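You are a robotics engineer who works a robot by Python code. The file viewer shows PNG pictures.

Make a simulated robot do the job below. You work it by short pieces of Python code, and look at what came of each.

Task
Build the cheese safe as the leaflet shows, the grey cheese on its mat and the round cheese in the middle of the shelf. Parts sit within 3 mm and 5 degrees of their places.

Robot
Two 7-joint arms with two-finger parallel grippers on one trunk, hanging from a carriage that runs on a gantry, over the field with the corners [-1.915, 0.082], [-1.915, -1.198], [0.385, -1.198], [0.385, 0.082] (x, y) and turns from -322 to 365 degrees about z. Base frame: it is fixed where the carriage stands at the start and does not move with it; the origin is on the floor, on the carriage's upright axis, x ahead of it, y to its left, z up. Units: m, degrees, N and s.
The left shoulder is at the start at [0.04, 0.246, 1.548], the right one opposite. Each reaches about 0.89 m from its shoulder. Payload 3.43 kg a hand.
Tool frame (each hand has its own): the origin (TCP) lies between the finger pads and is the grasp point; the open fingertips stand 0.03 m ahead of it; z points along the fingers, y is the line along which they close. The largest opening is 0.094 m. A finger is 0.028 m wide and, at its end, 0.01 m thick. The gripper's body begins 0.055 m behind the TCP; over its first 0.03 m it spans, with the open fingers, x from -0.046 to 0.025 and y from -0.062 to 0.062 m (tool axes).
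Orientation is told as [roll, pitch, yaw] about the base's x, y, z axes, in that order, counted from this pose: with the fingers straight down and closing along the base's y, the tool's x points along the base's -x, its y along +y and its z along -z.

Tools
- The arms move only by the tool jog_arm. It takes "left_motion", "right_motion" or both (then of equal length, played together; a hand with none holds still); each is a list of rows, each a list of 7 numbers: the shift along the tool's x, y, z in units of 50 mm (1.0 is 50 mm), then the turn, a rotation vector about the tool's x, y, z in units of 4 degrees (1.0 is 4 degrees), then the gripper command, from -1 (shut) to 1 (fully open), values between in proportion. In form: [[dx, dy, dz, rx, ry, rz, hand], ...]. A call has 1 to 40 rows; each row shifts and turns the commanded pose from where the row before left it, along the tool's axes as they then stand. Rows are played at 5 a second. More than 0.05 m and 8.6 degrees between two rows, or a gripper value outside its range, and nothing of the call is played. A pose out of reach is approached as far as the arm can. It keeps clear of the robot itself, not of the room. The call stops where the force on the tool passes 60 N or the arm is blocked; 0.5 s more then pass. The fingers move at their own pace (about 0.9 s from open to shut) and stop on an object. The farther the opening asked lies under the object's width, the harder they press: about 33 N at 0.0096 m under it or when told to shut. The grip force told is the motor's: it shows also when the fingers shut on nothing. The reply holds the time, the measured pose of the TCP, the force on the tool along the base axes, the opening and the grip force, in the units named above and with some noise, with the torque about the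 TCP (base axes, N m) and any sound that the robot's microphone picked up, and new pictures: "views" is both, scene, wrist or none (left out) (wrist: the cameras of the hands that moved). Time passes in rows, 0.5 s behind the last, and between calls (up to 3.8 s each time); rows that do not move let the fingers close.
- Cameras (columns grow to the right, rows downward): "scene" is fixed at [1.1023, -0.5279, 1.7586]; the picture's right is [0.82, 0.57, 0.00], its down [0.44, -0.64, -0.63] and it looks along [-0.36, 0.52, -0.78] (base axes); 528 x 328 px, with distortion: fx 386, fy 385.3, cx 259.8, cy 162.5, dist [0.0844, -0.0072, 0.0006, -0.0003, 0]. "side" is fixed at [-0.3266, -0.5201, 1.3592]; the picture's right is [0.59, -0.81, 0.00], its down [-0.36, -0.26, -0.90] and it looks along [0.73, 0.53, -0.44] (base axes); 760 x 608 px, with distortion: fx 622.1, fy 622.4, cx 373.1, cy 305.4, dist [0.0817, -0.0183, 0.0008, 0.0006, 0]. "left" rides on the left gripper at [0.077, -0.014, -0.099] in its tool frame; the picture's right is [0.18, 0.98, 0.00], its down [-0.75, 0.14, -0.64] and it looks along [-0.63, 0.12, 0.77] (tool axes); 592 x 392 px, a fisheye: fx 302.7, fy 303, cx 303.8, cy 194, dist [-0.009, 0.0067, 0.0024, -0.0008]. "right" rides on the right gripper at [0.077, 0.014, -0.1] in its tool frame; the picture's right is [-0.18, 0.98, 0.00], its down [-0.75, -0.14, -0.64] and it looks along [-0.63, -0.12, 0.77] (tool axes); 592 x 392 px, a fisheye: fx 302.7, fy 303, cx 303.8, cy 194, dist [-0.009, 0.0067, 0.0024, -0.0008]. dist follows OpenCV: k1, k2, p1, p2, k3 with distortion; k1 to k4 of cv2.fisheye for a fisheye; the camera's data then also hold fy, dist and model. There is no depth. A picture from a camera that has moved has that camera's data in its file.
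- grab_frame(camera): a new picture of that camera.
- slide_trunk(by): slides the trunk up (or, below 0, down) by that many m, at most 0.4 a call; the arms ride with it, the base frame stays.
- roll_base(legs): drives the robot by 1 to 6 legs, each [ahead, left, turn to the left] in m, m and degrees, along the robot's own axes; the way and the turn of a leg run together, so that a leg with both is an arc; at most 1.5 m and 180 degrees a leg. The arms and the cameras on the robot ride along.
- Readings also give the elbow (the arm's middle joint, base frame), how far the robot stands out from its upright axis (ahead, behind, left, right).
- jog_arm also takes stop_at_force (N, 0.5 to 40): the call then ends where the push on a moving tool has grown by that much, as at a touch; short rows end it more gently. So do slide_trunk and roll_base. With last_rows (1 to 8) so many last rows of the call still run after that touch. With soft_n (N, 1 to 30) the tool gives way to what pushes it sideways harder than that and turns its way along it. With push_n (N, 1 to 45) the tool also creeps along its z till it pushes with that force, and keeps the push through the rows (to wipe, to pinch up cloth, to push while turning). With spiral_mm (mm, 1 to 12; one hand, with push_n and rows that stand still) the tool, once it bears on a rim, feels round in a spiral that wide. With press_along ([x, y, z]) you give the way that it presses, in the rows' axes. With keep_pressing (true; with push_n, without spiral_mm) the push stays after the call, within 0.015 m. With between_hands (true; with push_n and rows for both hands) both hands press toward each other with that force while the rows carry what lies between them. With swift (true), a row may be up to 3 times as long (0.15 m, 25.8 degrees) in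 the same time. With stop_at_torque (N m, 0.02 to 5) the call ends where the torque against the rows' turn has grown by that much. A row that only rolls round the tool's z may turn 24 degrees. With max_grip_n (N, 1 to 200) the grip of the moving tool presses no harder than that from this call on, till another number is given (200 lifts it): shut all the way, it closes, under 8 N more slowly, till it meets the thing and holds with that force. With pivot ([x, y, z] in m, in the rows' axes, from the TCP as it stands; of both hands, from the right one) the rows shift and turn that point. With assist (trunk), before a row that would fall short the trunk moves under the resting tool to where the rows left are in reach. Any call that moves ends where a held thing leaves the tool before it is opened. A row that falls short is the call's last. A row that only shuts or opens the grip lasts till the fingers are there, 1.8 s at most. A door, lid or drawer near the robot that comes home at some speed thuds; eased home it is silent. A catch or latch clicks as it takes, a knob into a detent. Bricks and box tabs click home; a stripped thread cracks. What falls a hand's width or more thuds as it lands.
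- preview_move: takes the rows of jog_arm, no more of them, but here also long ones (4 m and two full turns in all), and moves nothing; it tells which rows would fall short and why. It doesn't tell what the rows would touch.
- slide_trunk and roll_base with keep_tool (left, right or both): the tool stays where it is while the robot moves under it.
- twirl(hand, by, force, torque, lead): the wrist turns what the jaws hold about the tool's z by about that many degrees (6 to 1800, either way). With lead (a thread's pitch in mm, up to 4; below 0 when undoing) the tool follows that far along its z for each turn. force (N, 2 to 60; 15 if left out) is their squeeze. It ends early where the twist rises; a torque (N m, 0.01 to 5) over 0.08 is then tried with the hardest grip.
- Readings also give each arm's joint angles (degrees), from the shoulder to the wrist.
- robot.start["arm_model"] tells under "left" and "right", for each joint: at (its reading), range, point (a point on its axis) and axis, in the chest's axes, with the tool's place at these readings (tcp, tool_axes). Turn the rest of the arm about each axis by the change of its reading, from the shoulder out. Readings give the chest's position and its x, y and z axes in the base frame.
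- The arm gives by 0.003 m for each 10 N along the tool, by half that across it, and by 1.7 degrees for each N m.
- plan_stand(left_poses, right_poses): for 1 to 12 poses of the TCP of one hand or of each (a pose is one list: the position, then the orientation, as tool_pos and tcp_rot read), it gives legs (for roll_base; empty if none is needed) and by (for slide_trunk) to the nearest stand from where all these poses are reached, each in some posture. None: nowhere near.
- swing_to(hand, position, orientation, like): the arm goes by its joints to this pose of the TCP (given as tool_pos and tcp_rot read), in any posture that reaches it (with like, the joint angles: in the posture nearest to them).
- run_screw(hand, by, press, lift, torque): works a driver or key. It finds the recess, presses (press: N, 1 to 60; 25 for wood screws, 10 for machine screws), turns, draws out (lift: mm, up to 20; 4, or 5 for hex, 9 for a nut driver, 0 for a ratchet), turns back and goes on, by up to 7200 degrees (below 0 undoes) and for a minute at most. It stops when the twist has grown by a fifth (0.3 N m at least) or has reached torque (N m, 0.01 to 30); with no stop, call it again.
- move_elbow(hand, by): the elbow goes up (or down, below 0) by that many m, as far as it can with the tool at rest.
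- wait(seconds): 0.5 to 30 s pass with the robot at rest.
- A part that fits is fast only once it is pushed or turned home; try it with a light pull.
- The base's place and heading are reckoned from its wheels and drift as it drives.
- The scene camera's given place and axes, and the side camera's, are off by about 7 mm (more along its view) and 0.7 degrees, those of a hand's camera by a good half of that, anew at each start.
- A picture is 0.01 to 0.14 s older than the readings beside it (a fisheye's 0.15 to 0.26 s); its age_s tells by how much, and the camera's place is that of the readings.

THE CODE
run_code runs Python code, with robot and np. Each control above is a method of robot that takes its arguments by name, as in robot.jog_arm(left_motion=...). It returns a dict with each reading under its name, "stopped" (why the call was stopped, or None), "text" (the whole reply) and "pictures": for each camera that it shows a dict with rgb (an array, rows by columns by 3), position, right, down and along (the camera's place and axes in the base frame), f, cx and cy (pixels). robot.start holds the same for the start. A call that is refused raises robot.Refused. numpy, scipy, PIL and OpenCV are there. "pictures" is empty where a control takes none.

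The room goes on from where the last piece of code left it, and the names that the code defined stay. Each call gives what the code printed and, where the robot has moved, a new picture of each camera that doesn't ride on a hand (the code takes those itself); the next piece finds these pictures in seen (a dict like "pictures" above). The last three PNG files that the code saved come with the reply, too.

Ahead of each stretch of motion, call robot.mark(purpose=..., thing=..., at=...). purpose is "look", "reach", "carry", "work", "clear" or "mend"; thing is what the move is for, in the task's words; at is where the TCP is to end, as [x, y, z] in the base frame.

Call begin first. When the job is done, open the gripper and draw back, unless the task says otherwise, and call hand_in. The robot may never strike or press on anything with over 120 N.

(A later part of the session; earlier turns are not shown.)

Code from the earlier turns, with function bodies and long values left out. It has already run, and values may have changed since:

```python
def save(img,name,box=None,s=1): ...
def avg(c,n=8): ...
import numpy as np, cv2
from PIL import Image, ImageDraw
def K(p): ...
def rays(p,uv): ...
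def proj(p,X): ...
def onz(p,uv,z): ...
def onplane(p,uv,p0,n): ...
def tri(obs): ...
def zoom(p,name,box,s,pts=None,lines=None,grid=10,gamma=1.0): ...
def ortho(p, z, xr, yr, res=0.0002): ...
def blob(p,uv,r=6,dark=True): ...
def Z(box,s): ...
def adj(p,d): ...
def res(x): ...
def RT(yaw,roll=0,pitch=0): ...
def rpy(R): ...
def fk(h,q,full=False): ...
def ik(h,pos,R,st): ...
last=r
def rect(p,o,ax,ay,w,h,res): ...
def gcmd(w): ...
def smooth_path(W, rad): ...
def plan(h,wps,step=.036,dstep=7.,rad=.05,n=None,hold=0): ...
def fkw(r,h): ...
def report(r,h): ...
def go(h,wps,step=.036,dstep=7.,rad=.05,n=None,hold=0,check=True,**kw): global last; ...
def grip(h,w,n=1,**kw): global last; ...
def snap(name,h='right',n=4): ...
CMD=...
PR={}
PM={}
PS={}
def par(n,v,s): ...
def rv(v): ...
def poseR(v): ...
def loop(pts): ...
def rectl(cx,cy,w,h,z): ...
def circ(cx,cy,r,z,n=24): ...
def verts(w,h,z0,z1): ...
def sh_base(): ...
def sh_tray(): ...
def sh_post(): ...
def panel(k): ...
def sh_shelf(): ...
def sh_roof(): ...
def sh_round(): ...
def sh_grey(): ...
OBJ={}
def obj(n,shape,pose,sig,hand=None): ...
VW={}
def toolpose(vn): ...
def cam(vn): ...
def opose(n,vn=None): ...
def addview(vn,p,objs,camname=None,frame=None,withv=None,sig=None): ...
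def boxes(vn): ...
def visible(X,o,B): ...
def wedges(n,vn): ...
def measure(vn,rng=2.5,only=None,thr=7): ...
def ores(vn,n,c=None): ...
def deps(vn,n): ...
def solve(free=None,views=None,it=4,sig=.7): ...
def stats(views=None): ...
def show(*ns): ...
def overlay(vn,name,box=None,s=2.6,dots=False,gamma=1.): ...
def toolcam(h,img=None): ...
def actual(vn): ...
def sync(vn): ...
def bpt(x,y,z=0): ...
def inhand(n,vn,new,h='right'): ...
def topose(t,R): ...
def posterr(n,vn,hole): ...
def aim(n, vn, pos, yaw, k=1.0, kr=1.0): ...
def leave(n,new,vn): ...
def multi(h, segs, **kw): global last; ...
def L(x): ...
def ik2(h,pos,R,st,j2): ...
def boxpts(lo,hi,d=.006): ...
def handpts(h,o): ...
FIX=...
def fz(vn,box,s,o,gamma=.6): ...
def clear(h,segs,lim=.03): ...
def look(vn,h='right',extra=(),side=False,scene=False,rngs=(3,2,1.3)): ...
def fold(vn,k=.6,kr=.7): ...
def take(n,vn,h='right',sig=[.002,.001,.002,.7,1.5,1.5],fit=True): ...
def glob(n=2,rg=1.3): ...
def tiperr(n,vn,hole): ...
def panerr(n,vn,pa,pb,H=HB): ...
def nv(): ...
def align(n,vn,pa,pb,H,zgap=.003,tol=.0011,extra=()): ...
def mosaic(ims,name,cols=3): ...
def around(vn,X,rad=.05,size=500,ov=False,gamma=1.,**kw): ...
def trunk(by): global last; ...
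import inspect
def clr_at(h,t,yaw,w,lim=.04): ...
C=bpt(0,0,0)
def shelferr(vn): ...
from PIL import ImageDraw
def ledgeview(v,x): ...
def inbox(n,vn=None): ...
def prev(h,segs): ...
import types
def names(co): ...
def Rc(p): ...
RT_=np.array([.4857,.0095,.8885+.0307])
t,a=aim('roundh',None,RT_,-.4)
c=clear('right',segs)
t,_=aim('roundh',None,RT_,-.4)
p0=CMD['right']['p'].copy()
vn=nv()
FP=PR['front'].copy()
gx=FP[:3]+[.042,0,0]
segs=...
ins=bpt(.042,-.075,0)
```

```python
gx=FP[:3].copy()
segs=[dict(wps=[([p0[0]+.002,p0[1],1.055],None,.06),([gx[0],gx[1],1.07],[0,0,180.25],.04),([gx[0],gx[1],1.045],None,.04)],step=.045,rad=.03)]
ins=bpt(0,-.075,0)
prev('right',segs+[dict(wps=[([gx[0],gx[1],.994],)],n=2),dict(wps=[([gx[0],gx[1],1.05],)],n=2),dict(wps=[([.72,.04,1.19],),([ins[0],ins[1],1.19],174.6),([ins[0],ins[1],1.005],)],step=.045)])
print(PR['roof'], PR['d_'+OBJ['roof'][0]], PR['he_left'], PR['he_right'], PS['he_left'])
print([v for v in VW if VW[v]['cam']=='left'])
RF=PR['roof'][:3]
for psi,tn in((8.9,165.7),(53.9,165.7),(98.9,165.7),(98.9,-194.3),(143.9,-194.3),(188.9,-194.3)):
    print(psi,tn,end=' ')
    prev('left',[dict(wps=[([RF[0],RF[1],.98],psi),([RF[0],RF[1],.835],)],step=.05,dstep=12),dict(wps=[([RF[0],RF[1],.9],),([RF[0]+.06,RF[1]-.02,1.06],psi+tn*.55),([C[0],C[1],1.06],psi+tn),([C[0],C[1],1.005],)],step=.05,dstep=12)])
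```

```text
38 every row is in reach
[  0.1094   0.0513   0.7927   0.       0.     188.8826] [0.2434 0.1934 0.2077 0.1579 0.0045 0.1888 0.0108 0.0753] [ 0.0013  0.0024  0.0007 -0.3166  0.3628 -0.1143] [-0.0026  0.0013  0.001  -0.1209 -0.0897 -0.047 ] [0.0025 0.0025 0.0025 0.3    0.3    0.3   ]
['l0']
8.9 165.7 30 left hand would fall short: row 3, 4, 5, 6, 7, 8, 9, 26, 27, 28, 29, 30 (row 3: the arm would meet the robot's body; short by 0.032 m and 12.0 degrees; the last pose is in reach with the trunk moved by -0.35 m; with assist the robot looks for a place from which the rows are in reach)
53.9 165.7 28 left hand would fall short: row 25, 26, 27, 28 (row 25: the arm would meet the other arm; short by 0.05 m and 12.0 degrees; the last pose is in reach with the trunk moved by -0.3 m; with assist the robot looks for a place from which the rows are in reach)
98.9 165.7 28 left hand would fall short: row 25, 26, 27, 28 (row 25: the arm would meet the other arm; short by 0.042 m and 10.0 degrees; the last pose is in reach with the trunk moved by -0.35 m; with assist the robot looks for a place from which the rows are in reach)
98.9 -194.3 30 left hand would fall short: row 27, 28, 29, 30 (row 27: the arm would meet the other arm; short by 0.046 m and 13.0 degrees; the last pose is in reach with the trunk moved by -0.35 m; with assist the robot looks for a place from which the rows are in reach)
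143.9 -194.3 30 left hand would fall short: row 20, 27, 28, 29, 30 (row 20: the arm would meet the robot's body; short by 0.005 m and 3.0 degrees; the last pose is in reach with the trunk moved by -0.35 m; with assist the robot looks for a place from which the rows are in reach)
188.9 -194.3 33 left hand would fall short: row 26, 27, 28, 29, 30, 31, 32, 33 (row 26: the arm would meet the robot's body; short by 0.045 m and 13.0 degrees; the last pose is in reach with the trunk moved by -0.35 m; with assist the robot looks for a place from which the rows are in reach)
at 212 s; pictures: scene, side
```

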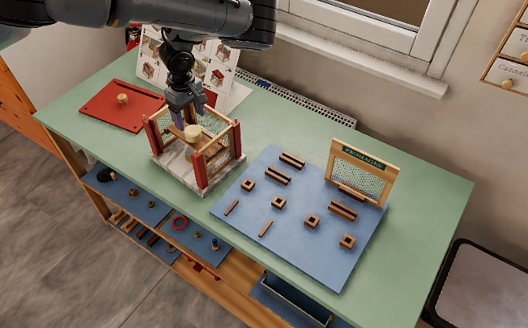

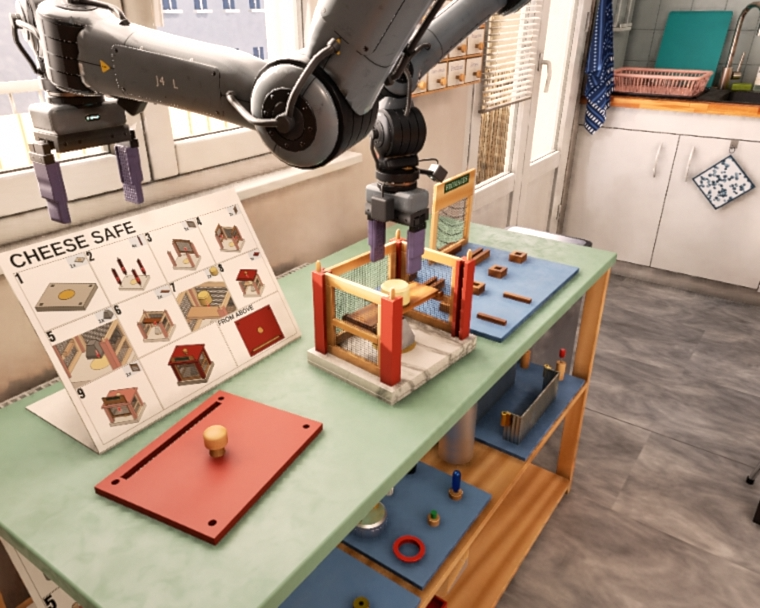

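```python
fold(vn,.3,.3)
segs=[dict(wps=[([p0[0]+.002,p0[1],1.06],None,.064),([gx[0],gx[1],1.075],[0,0,180.25],.04),([gx[0],gx[1],1.06],None,.04)],step=.036,rad=.03,hold=2)]
clear('right',segs)
robot.mark(purpose='reach',thing='front panel',at=L([gx[0],gx[1],1.06]))
multi('right',segs)
vn=nv(); look(vn,extra=['front','roundP','shelfP'],side=True,scene=True); inbox('shelfP'); inbox('roundP'); vfront=vn
overlay(vn,'a.png',None,2); overlay(vn+'s','b.png',(80,230,490,550),3); overlay(vn+'c','c.png',(70,60,260,200),6)
for psi,tn in((53.9,165.7),(98.9,165.7),(98.9,-194.3)):
    print(psi,tn,end=' ')
    prev('left',[dict(wps=[([RF[0],RF[1],.98],psi),([RF[0],RF[1],.835],)],step=.05,dstep=12),dict(wps=[([RF[0],RF[1],.9],),([RF[0]+.06,RF[1]-.02,1.06],psi+tn*.55),([C[0],C[1],1.06],psi+tn),([C[0],C[1],1.005],)],step=.05,dstep=12)])
```

```text
rows 20 clearances: hand-backP 28mm@0.5
t 216.6 stop: None | cmd [0.9556 0.1576 1.06  ] [  0.     0.   180.25] | d(mm) [1.3 0.8 0.7] [0.1, 0.3, -179.7] F [0.1, 0.4, 0.4] T [0.02, 0.01, -0.01] open 0.0413 0.0
   q [72.7, 49.3, -111.6, 40.5, -57.5, 17.3, -0.6] chest z 1.5444 ['left_mean force: [-0.38, 0.28, 0.02]', 'right_mean force: [0.45, 0.05, -0.02]', "right joints allow a turn about the tool's z of: [200.0, -190.0]"]
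r74 cam-cmd [ 0.5 -0.   1. ] read-cmd [1.3 0.8 0.7] fk-cmd [ 2.2 -0.4  1.2] rpy [   0.04    0.18 -179.5 ]
r74 85 med 0.3 | r74s 749 med 0.14 | r74c 664 med 0.12 | 
actual [0.9568 0.1586 1.0612] [   0.06    0.18 -179.47] minus cmd [1.2 1.  1.2] [0.06 0.18 0.28] dv [-0.1  0.9  0.2] [-0.03  0.    0.03]
front [0.9556 0.1575 0.9865 1.6137 0.1053 0.2448] +- [0.     0.0001 0.0001 0.0355 0.0257 0.0222]
roundP [ 0.4858  0.0087  0.9191  0.3837 -0.9017 -0.6077] +- [0.0002 0.0002 0.0003 0.599  0.5588 1.9999]
shelfP [ 0.4861  0.0094  0.8888  0.0982  0.0566 -5.3848] +- [0.0004 0.0001 0.0001 0.2352 0.1936 0.0754]
shelfP in box frame [ 0.9 -0.3 82.1] [0.09 0.07 0.02]
roundP in box frame [  0.6  -1.  112.4] [ 0.47 -0.86  4.8 ]
53.9 165.7 28 left hand would fall short: row 26, 27, 28 (row 26: the arm would meet the robot's body; short by 0.015 m and 3.0 degrees; another posture of the arm reaches the last pose; with assist the robot looks for a place from which the rows are in reach)
98.9 165.7 28 left hand would fall short: row 26, 27, 28 (row 26: the arm would meet the robot's body; short by 0.024 m and 5.0 degrees; another posture of the arm reaches the last pose; with assist the robot looks for a place from which the rows are in reach)
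98.9 -194.3 30 every row is in reach
at 217 s; pictures: scene, side, a.png, b.png, c.png
```

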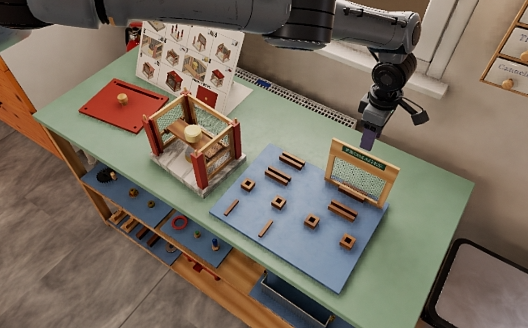

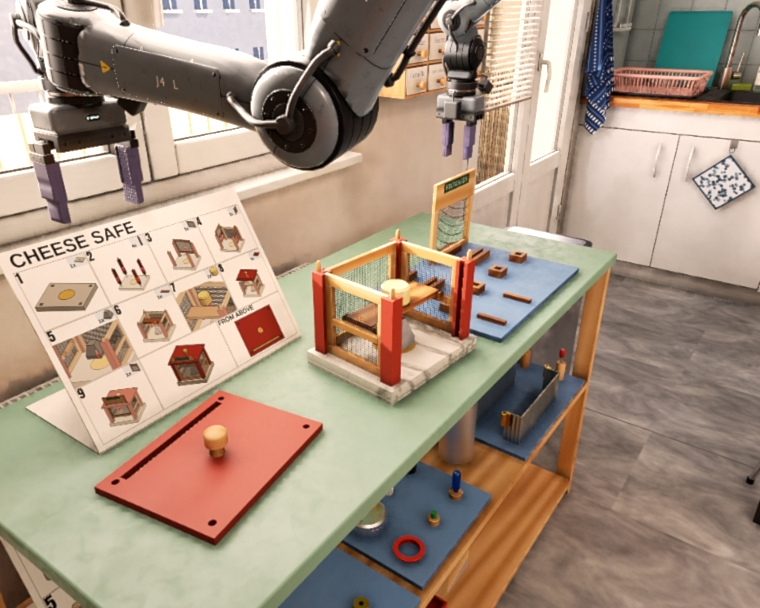

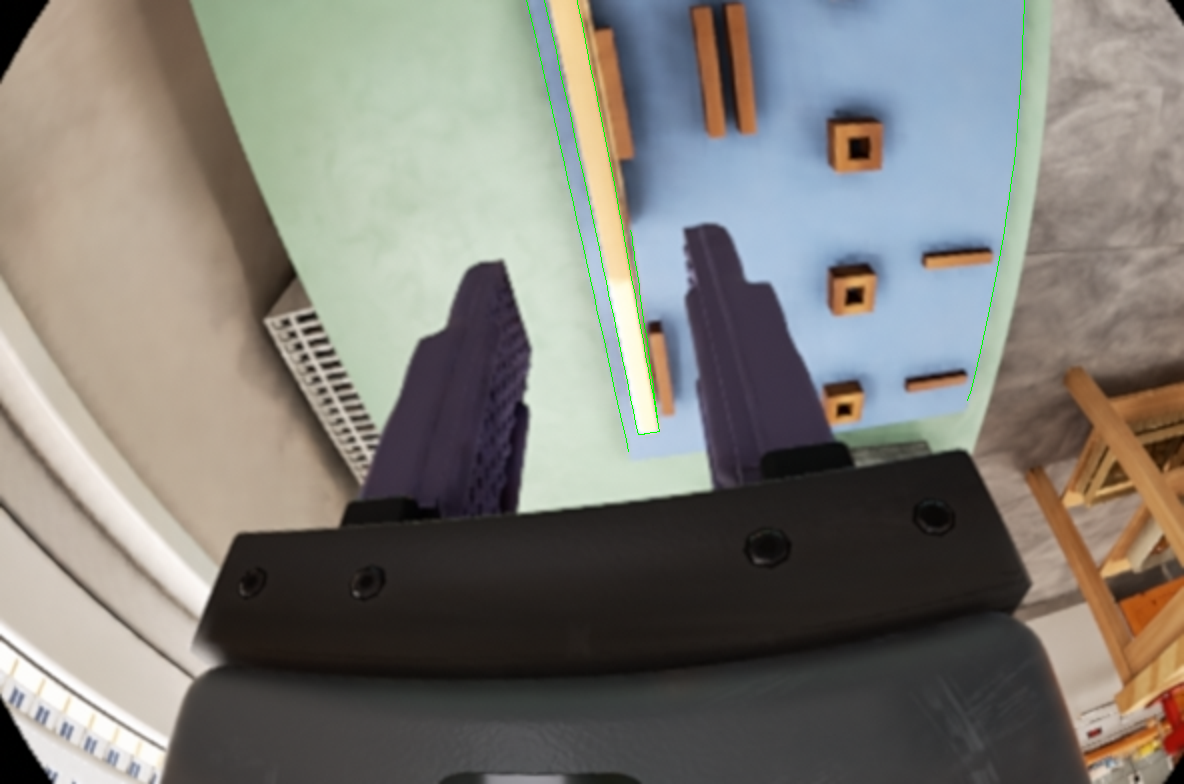

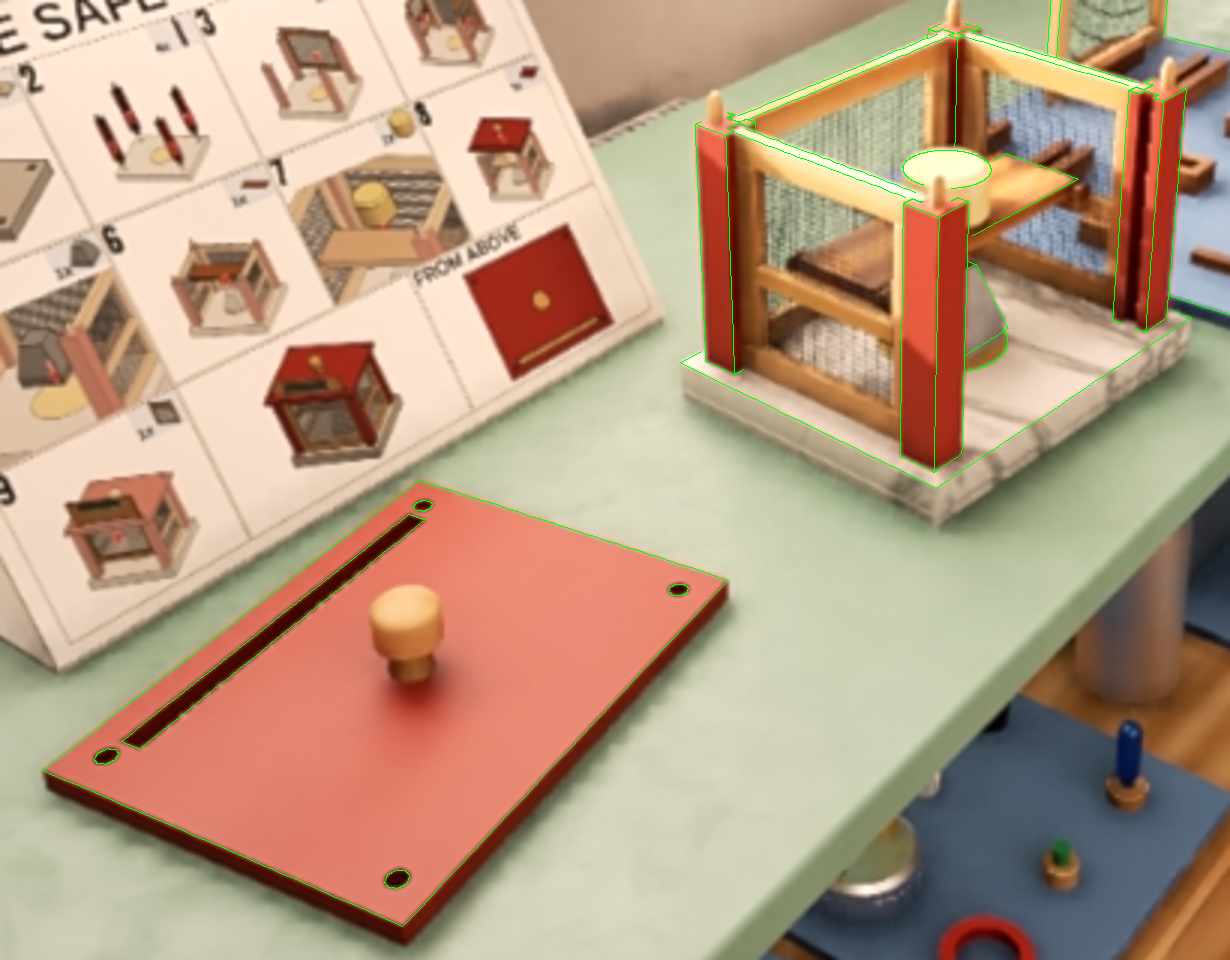

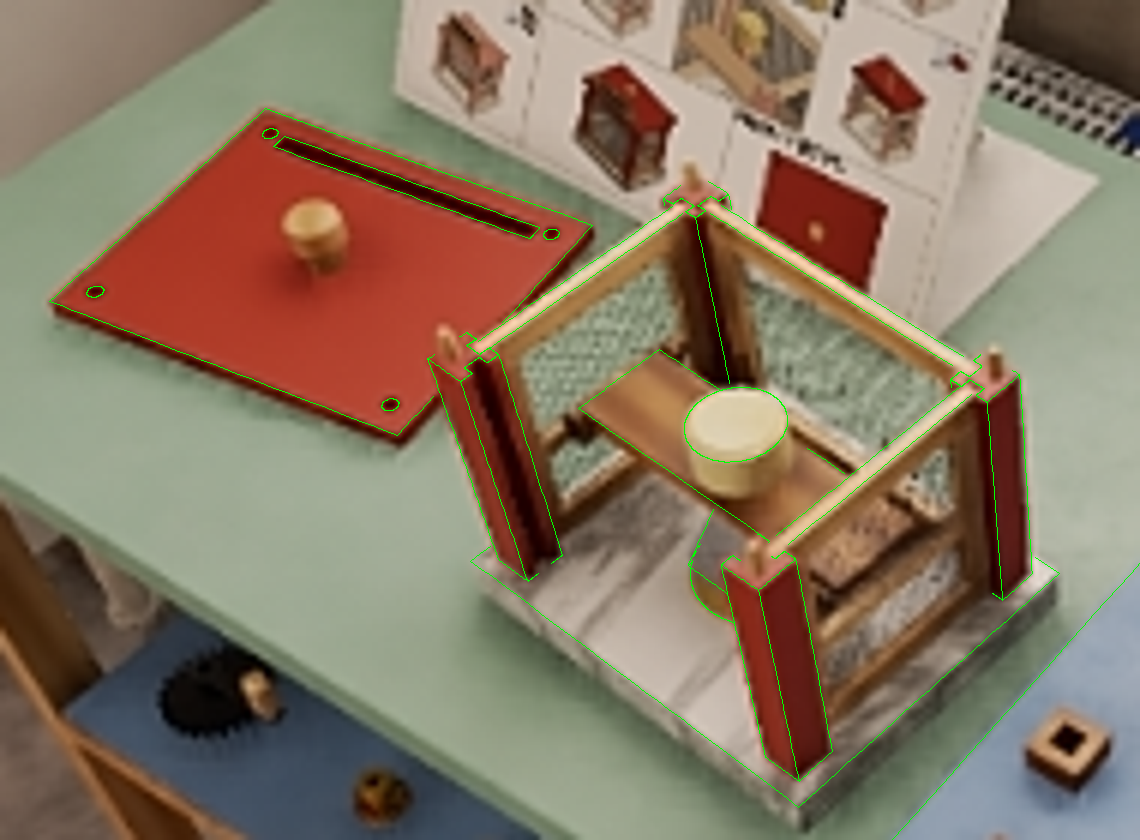

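```python
vl='l1'; look(vl,h='left',side=False)
fold(vl,.5,.3)
segs=[dict(wps=[([RF[0],RF[1]+.01,1.0],[0,0,98.9],.06),([RF[0],RF[1],.9],None,.056)],step=.036,rad=.05,hold=2)]
c=clear('left',segs); print(FIX.keys())
if min(c.values(),default=1)>.02:
    robot.mark(purpose='reach',thing='roof',at=L([RF[0],RF[1],.835]))
    multi('left',segs)
    vl='l2'; look(vl,h='left',extra=['roof'],side=True,scene=True,rngs=(6,4,2,1.3))
    overlay(vl,'a.png',None,2); overlay(vl+'s','b.png',(80,230,490,550),3); overlay('l1','c.png',None,2)
```

```text
l1 cam-cmd [-1.7 -0.   4.1] read-cmd [0.9 0.3 3.6] fk-cmd [1.4 0.3 3.2] rpy [ 0.02  0.11 91.32]
Traceback (most recent call last):
  File "code99", line 1, in <module>
    vl='l1'; look(vl,h='left',side=False)
             ~~~~^^^^^^^^^^^^^^^^^^^^^^^^
  File "code38", line 13, in look
    stats(vs); t,a=actual(vn); print('actual',t,np.round(a,2),'minus cmd',np.round((t-CMD[h]['p'])*1000,1),np.round((a-CMD[h]['a']+180)%360-180,2),'dv',np.round(PR['v_'+vn][:3]*1000,1),np.round(PR['v_'+vn][3:],2)); show(*extra)
    ~~~~~^^^^
ValueError: need at least one array to concatenate
at 217 s; pictures: none, as the robot has not moved
```

```python
VW.pop('l1',None)
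CMD['left']['p']=CMD['left']['p']+[.0005,.0002,.002]
segs=[dict(wps=[([RF[0],RF[1]+.01,1.0],[0,0,98.9],.06),([RF[0],RF[1],.9],None,.056)],step=.036,rad=.05,hold=2)]
c=clear('left',segs); print(FIX.keys())
if min(c.values(),default=1)>.02:
    robot.mark(purpose='reach',thing='roof',at=L([RF[0],RF[1],.835]))
    multi('left',segs)
    vl='l2'; look(vl,h='left',extra=['roof'],side=True,scene=True,rngs=(6,4,2,1.3))
    overlay(vl,'a.png',None,2); overlay(vl+'s','b.png',(80,230,490,550),3)
```

```text
rows 13 clearances: 
dict_keys(['table', 'leaflet', 'holder1', 'holder2', 'holder3', 'holder4'])
t 219.3 stop: None | cmd [0.1094 0.0513 0.9   ] [ 0.   0.  98.9] | d(mm) [ 1.2  1.2 -1.4] [0.4, -0.1, 98.7] F [0.4, -0.4, 0.5] T [0.01, 0.0, 0.02] open 0.0559 0.1
   q [1.6, 5.7, -1.0, 74.4, -21.5, -74.9, 29.2] chest z 1.5444 ['left_mean force: [0.11, 0.23, -0.55]', 'right_mean force: [0.43, -0.04, 0.55]', "left joints allow a turn about the tool's z of: [330.0, -130.0]"]
l2 cam-cmd [-0.2  0.7  0.6] read-cmd [ 1.2  1.2 -1.4] fk-cmd [ 2.2  0.4 -1. ] rpy [ 0.2  -0.19 98.88]
l2 77 med 0.29 | l2s 595 med 0.13 | l2c 638 med 0.11 | 
actual [0.1121 0.0515 0.8999] [ 0.12 -0.14 98.84] minus cmd [ 2.7  0.2 -0.1] [ 0.12 -0.14 -0.06] dv [ 1.6 -0.6  0.5] [-0.04 -0.08 -0.03]
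roof [  0.1094   0.0513   0.7927   0.       0.     188.8826] +- [0.     0.     0.     0.     0.     0.0098]
at 219 s; pictures: scene, side, a.png, b.png
```

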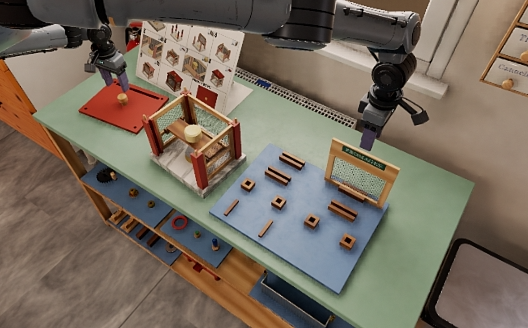

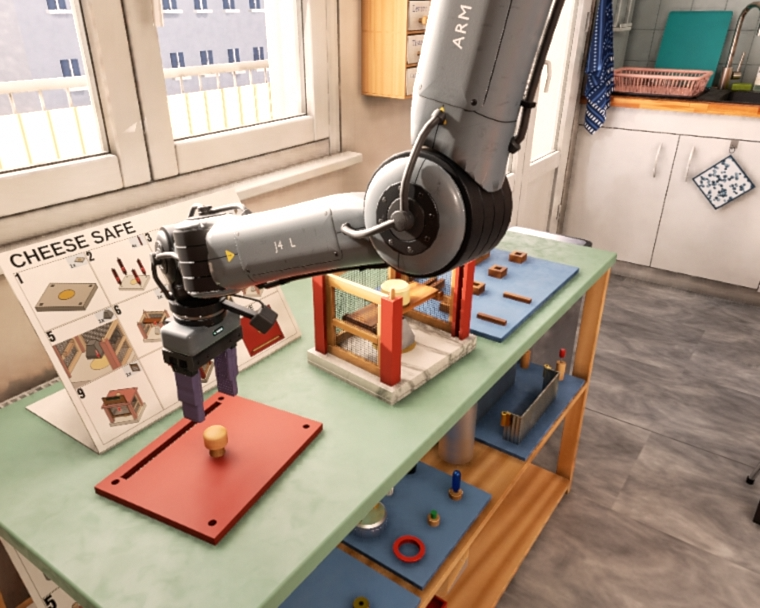

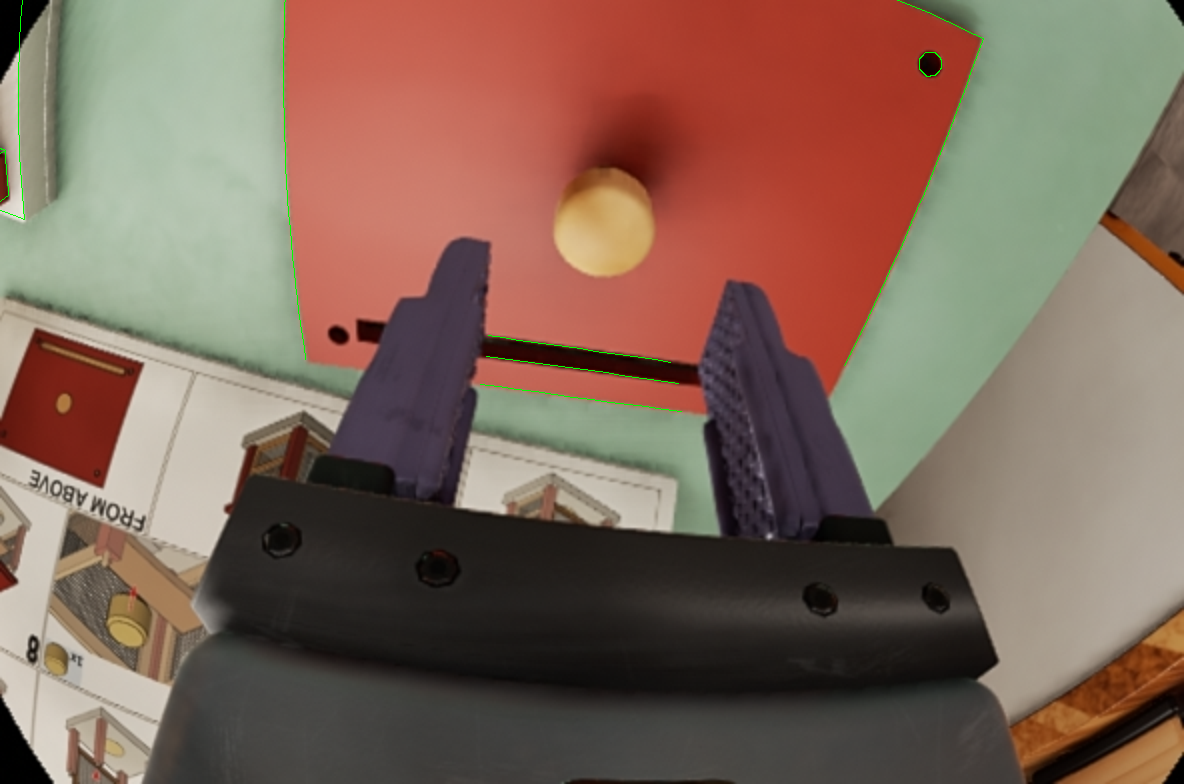

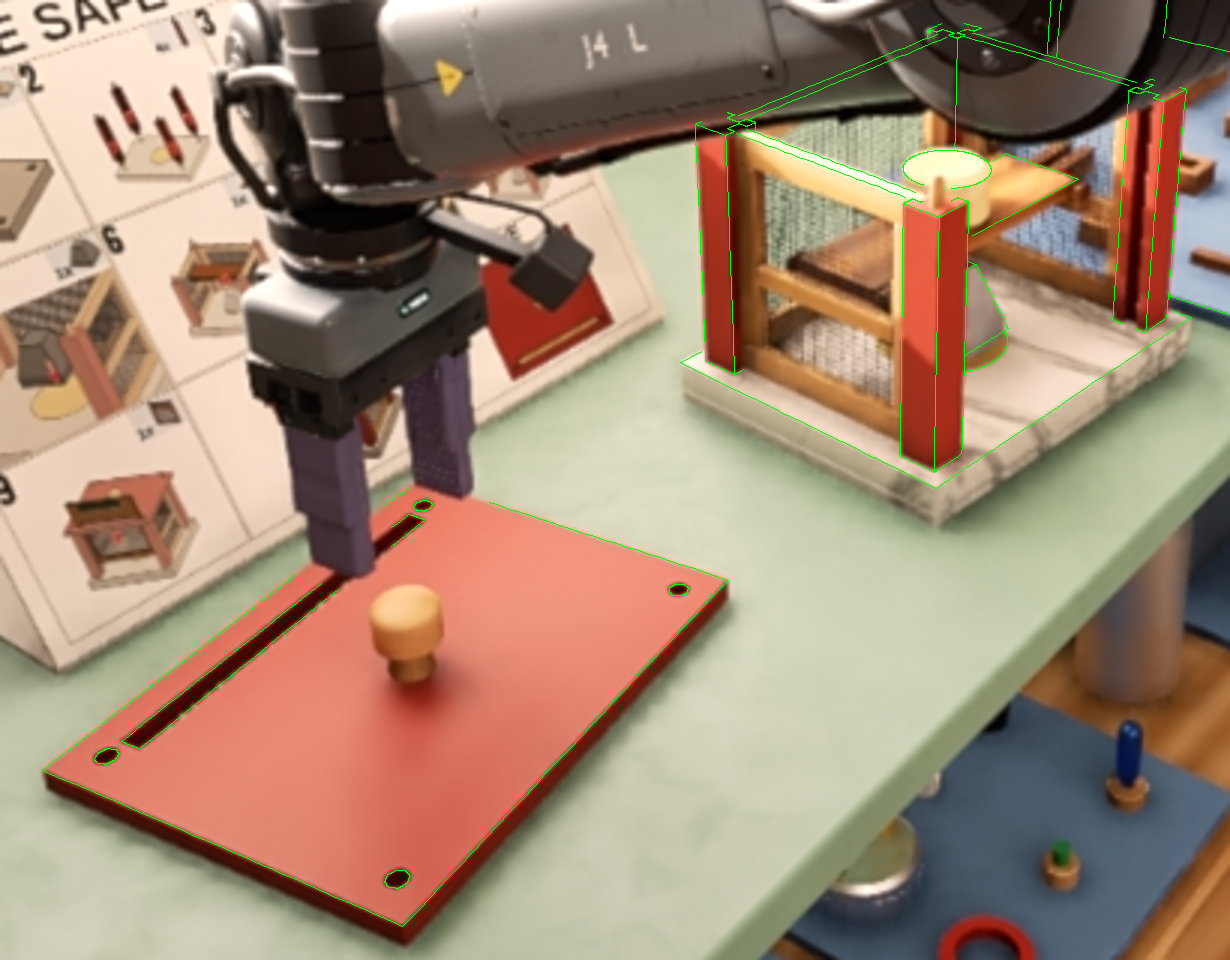

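```python
def circ(c,r,n=40): th=np.linspace(0,2*np.pi,n); return np.array(c)+np.c_[r*np.cos(th),r*np.sin(th),0*th]
def drawon(c,curves,X,rad,size=600,gamma=1.):
    u,v=proj(c,np.array(X))[0]; r=int(rad/np.linalg.norm(np.array(X)-c['position'])*c['f'])+1; x0,y0=int(u)-r,int(v)-r; s=size/(2*r)
    im=Image.fromarray((255*(c['rgb']/255.)**gamma).astype(np.uint8)).crop((x0,y0,x0+2*r,y0+2*r)).resize((size,size),Image.BICUBIC); d=ImageDraw.Draw(im)
    for cv in curves:
        uv=(proj(c,np.array(cv))-[x0,y0]+.5)*s; d.line([tuple(p) for p in uv],fill=(0,255,0))
    return im
cur=[circ(RF+[0,0,z],r) for z,r in((0,.01),(.018,.015),(.034,.015),(.038,.011))]
ims=[drawon(cam(v),cur,RF+[0,0,.02],.035,500) for v in('l2s','l2c','l2')]
tc=toolcam('left'); w=last['left_opening']/2
tips=[[(.011,s*w,.005),(.011,s*w,.0283),(-.011,s*w,.0283),(-.011,s*w,.005)] for s in(-1,1)]
tc=dict(tc); tc['rgb']=cam('l2')['rgb']
ims+=[drawon(tc,tips,[0,s*w,.02],.025,500,.6) for s in(-1,1)]
mosaic(ims,'a.png',3)
tc=dict(toolcam('right')); tc['rgb']=cam('r73')['rgb']; w=.0679/2
tips=[[(.011,s*w,.005),(.011,s*w,.0283),(-.011,s*w,.0283),(-.011,s*w,.005)] for s in(-1,1)]
mosaic([drawon(tc,tips,[0,s*w,.02],.025,500,.6) for s in(-1,1)],'b.png',2)
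```

```text
at 219 s; pictures: a.png, b.png
```

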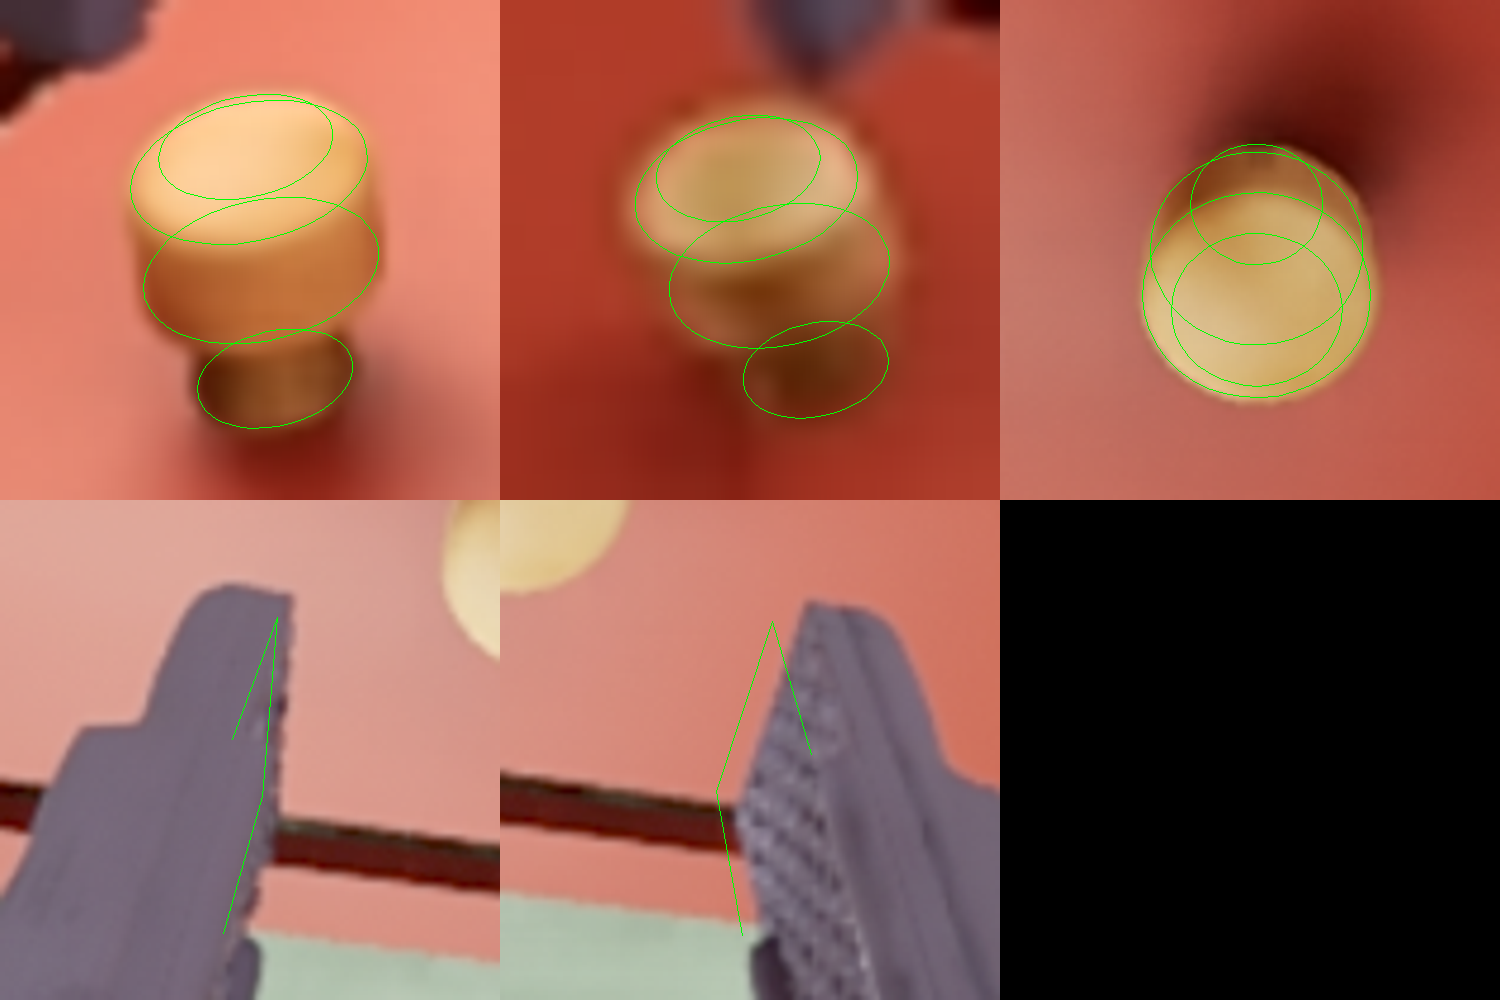

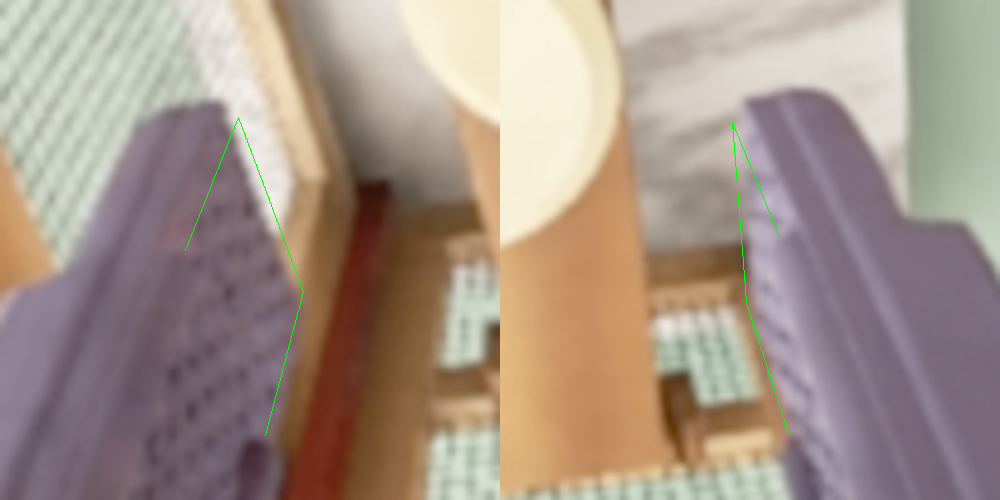

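```python
PR['he_left'][:3]+=-.0024*np.array([.98,.14,.12]); PM['he_left']=PR['he_left'].copy()
for rg in(5,3,2,1.3): measure('l2',rg); solve(['v_l2'],['l2'])
stats(['l2']); print(actual('l2'),PR['v_l2'])
tc=dict(toolcam('left')); tc['rgb']=cam('l2')['rgb']; w=last['left_opening']/2
tips=[[(.011,s*w,.005),(.011,s*w,.0283),(-.011,s*w,.0283),(-.011,s*w,.005)] for s in(-1,1)]
mosaic([drawon(tc,tips,[0,s*w,.02],.025,500,.6) for s in(-1,1)],'b.png',2)
fold('l2',.5,.5)
for psi in(98.9,105):
    g=[dict(wps=[([RF[0],RF[1],.835],[0,0,psi],.048)],step=.024)]
    carry=[dict(wps=[([RF[0],RF[1],.865],)],n=3),dict(wps=[([RF[0],RF[1]-.01,.92],psi-20),([RF[0]+.07,RF[1]-.03,1.065],psi-125),([C[0],C[1],1.065],psi-194.3),([C[0],C[1],1.008],)],step=.03,dstep=8,rad=.04)]
    prev('left',g+carry)
```

```text
Traceback (most recent call last):
  File "code102", line 2, in <module>
    for rg in(5,3,2,1.3): measure('l2',rg); solve(['v_l2'],['l2'])
                          ~~~~~~~^^^^^^^^^
TypeError: circ() takes from 2 to 3 positional arguments but 5 were given
at 219 s; pictures: none, as the robot has not moved
```

```python
import linecache,gc,dis
ring3=circ
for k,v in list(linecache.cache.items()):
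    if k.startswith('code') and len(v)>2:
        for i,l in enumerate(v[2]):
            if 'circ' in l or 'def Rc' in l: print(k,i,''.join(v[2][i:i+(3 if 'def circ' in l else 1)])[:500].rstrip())
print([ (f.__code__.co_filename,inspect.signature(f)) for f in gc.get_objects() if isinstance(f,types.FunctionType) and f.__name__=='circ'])
```

```text
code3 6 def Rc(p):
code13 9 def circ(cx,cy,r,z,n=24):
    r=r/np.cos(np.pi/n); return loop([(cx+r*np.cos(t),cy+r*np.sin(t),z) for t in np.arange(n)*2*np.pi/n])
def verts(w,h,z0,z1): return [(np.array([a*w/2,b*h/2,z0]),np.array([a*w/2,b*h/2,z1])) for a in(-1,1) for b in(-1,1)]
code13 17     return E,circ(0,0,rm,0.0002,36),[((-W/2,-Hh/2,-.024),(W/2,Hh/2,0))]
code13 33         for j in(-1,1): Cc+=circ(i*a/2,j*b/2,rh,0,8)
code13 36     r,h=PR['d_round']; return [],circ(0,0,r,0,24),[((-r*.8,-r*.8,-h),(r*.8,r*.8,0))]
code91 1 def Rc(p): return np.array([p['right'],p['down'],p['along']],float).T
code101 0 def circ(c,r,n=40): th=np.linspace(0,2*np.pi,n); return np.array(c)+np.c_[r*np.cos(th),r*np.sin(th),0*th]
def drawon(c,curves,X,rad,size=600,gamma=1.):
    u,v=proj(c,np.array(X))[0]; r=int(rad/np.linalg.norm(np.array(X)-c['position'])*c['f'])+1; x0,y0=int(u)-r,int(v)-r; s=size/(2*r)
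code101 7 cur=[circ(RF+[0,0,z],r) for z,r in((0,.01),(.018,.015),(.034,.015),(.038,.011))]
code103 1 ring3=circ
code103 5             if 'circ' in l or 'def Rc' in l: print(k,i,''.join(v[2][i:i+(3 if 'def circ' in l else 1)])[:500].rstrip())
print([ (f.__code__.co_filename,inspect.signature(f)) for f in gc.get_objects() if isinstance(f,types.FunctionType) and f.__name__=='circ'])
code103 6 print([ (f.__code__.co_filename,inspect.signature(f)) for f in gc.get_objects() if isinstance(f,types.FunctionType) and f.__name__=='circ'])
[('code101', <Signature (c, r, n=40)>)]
at 219 s; pictures: none, as the robot has not moved
```

```python
def circ(cx,cy,r,z,n=24):
    r=r/np.cos(np.pi/n); return loop([(cx+r*np.cos(t),cy+r*np.sin(t),z) for t in np.arange(n)*2*np.pi/n])
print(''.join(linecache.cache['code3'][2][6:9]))
used=set()
for k_,f_ in list(globals().items()):
    if isinstance(f_,types.FunctionType) and f_.__code__.co_filename.startswith('code') and int(f_.__code__.co_filename[4:])<68: used|=names(f_.__code__)
print(used&{'tc','w','tips','cur','ims','g','carry','psi','gx','ins','FP','RF','RND','RT_','d','c','k','v','l','i','vl','p0','segs','ta','names','prev','inbox','drawon','uy','C','S','Rb','tn','m','f','n','z'})
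for rg in(5,3,2,1.3): measure('l2',rg); solve(['v_l2'],['l2'])
stats(['l2']); print(actual('l2'),PR['v_l2'])
tc=dict(toolcam('left')); tc['rgb']=cam('l2')['rgb']; w=last['left_opening']/2
tips=[[(.011,s*w,.005),(.011,s*w,.0283),(-.011,s*w,.0283),(-.011,s*w,.005)] for s in(-1,1)]
mosaic([drawon(tc,tips,[0,s*w,.02],.025,500,.6) for s in(-1,1)],'b.png',2)
fold('l2',.5,.5)
for psi in(98.9,105):
    gdown=[dict(wps=[([RF[0],RF[1],.835],[0,0,psi],.048)],step=.024)]
    rcarry=[dict(wps=[([RF[0],RF[1],.865],)],n=3),dict(wps=[([RF[0],RF[1]-.01,.92],psi-20),([RF[0]+.07,RF[1]-.03,1.065],psi-125),([C[0],C[1],1.065],psi-194.3),([C[0],C[1],1.008],)],step=.03,dstep=8,rad=.04)]
    prev('left',gdown+rcarry)
```

```text
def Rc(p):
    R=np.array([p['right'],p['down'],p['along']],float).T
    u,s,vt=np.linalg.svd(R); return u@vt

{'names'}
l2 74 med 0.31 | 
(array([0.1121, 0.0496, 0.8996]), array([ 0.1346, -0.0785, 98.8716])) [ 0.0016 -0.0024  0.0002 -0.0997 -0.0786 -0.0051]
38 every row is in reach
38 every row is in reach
at 219 s; pictures: scene, side, b.png
```

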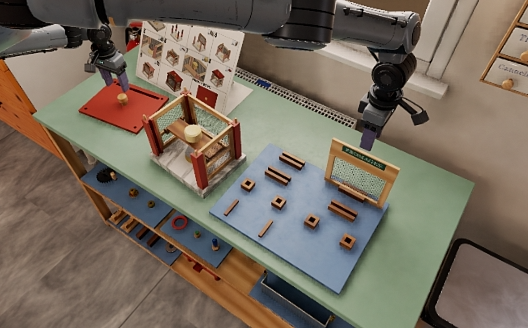

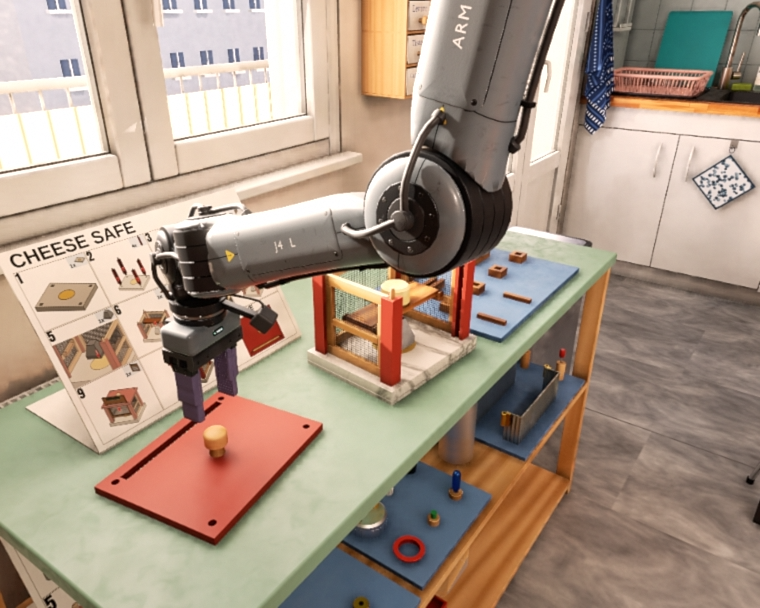

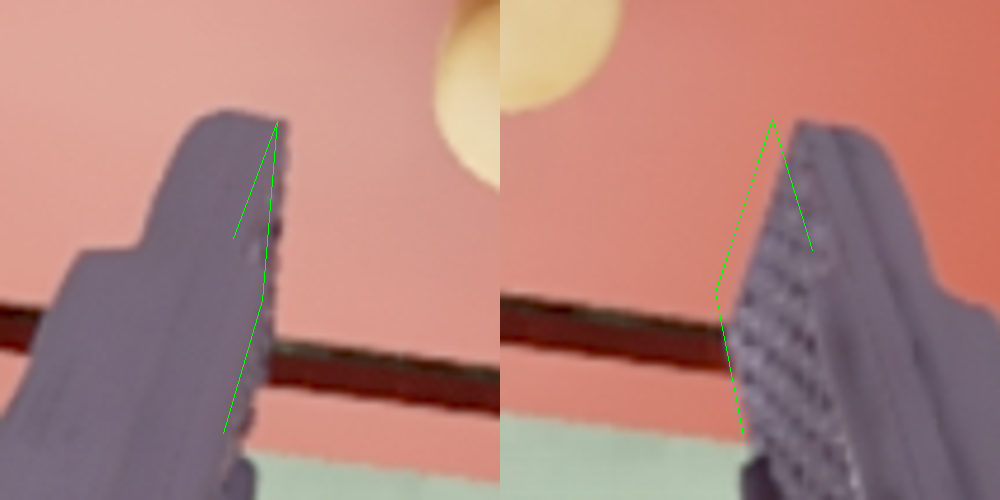

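```python
def Rc(p):
    R=np.array([p['right'],p['down'],p['along']],float).T
    u,s,vt=np.linalg.svd(R); return u@vt
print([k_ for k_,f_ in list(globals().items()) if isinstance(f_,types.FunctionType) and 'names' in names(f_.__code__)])
PR['he_left'][:3]+=.0024*np.array([.98,.14,.12])+[0,-.0022,0]; PM['he_left']=PR['he_left'].copy()
for rg in(5,3,2,1.3): measure('l2',rg); solve(['v_l2'],['l2'])
stats(['l2']); print(actual('l2'),PR['v_l2'])
tc=dict(toolcam('left')); tc['rgb']=cam('l2')['rgb']
mosaic([drawon(tc,tips,[0,s*w,.02],.025,500,.6) for s in(-1,1)],'b.png',2)
CMD['left']['p']=VW['l2']['p']['tcmd'].copy(); CMD['left']['a']=VW['l2']['p']['acmd'].copy(); print(CMD['left'])
# refit the last right views with the restored helper
for v_ in('r71','r72','r73','r74'):
    for s_ in('','s','c'): measure(v_+s_,1.5)
vs_=[v_+s_ for v_ in('r67','r68','r71','r72','r73','r74') for s_ in('','s','c')]
solve(['v_r71','v_r72','v_r73','v_r74','roundP','shelfP'],vs_); inbox('shelfP'); inbox('roundP')
```

```text
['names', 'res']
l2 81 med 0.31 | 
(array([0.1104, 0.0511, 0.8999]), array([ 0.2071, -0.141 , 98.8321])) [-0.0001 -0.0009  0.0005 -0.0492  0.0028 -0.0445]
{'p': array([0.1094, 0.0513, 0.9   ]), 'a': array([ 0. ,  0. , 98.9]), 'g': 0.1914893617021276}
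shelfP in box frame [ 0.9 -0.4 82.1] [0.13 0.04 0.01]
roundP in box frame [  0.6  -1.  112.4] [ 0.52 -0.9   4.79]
at 219 s; pictures: b.png
```

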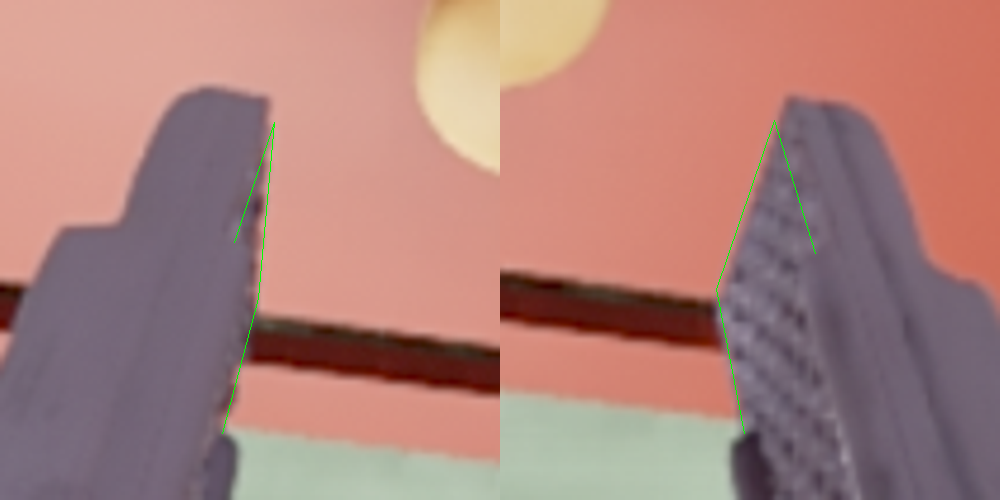

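```python
fold('l2',.5,.5)
multi('left',[dict(wps=[([RF[0],RF[1],.835],[0,0,98.9],.046)],step=.024,hold=2)])
vl='l3'; look(vl,h='left',extra=['roof'],side=True,scene=True)
ta,_=actual(vl); dd_=(ta-PR['roof'][:3])*1000; print(dd_)
if abs(dd_[0])<2.2 and abs(dd_[1])<2.5 and 40<dd_[2]<45:
    grip('left',0.,1)
    vl='l4'; look(vl,h='left',side=True,scene=True)
    overlay(vl,'a.png',None,2)
    take('roof',vl,'left',sig=[.002,.002,.001,.7,.7,1.5])
else: overlay(vl,'a.png',None,2)
overlay(vl+'s','b.png',(80,320,350,550),4)
```

```text
t 220.8 stop: None | cmd [0.1094 0.0513 0.835 ] [ 0.   0.  98.9] | d(mm) [ 0.9  1.3 -0.4] [-0.2, -0.2, 98.7] F [1.0, -0.2, -0.1] T [0.0, 0.0, 0.01] open 0.0471 0.1
   q [7.3, 7.4, -6.7, 56.7, -17.8, -61.8, 29.1] chest z 1.5466 ['left_mean force: [0.19, -0.11, 0.05]', 'right_mean force: [0.0, -0.01, 0.0]', "left joints allow a turn about the tool's z of: [320.0, -110.0]"]
l3 cam-cmd [0.7 1.5 2.5] read-cmd [ 0.9  1.3 -0.4] fk-cmd [1.3 0.7 1. ] rpy [-0.25 -0.15 98.84]
l3 74 med 0.17 | l3s 577 med 0.13 | l3c 623 med 0.12 | 
actual [0.11   0.0519 0.8365] [-0.22 -0.14 98.8 ] minus cmd [0.6 0.6 1.5] [-0.22 -0.14 -0.1 ] dv [-0.4 -0.5  0.4] [-0.02  0.03 -0.04]
roof [  0.1094   0.0513   0.7927   0.       0.     188.8841] +- [0.     0.     0.     0.     0.     0.0097]
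[ 0.5662  0.6063 43.7901]
t 222.0 stop: None | cmd [0.1094 0.0513 0.835 ] [ 0.   0.  98.9] | d(mm) [ 0.7  1.2 -0.4] [-0.1, -0.2, 98.7] F [-1.2, 0.6, 0.2] T [0.0, 0.0, -0.02] open 0.0311 33.2
   q [7.3, 7.4, -6.7, 56.8, -17.8, -61.8, 29.1] chest z 1.5466 ['left_mean force: [-0.14, 0.22, 0.11]', 'right_mean force: [-0.04, -0.17, 0.0]', "left joints allow a turn about the tool's z of: [320.0, -110.0]"]
l4 cam-cmd [0.5 1.4 2.6] read-cmd [ 0.7  1.2 -0.4] fk-cmd [1.4 1.4 1.6] rpy [-0.24 -0.16 98.87]
l4 74 med 0.2 | l4s 582 med 0.16 | l4c 622 med 0.12 | 
actual [0.1092 0.0517 0.8368] [-0.17 -0.14 98.83] minus cmd [-0.2  0.4  1.8] [-0.17 -0.14 -0.07] dv [-1.1 -0.9  0.5] [-0.03  0.06 -0.04]
in hand [-0.0003  0.0002 -0.0441  0.0425  0.2144 90.1768]
at 222 s; pictures: scene, side, a.png, b.png
```

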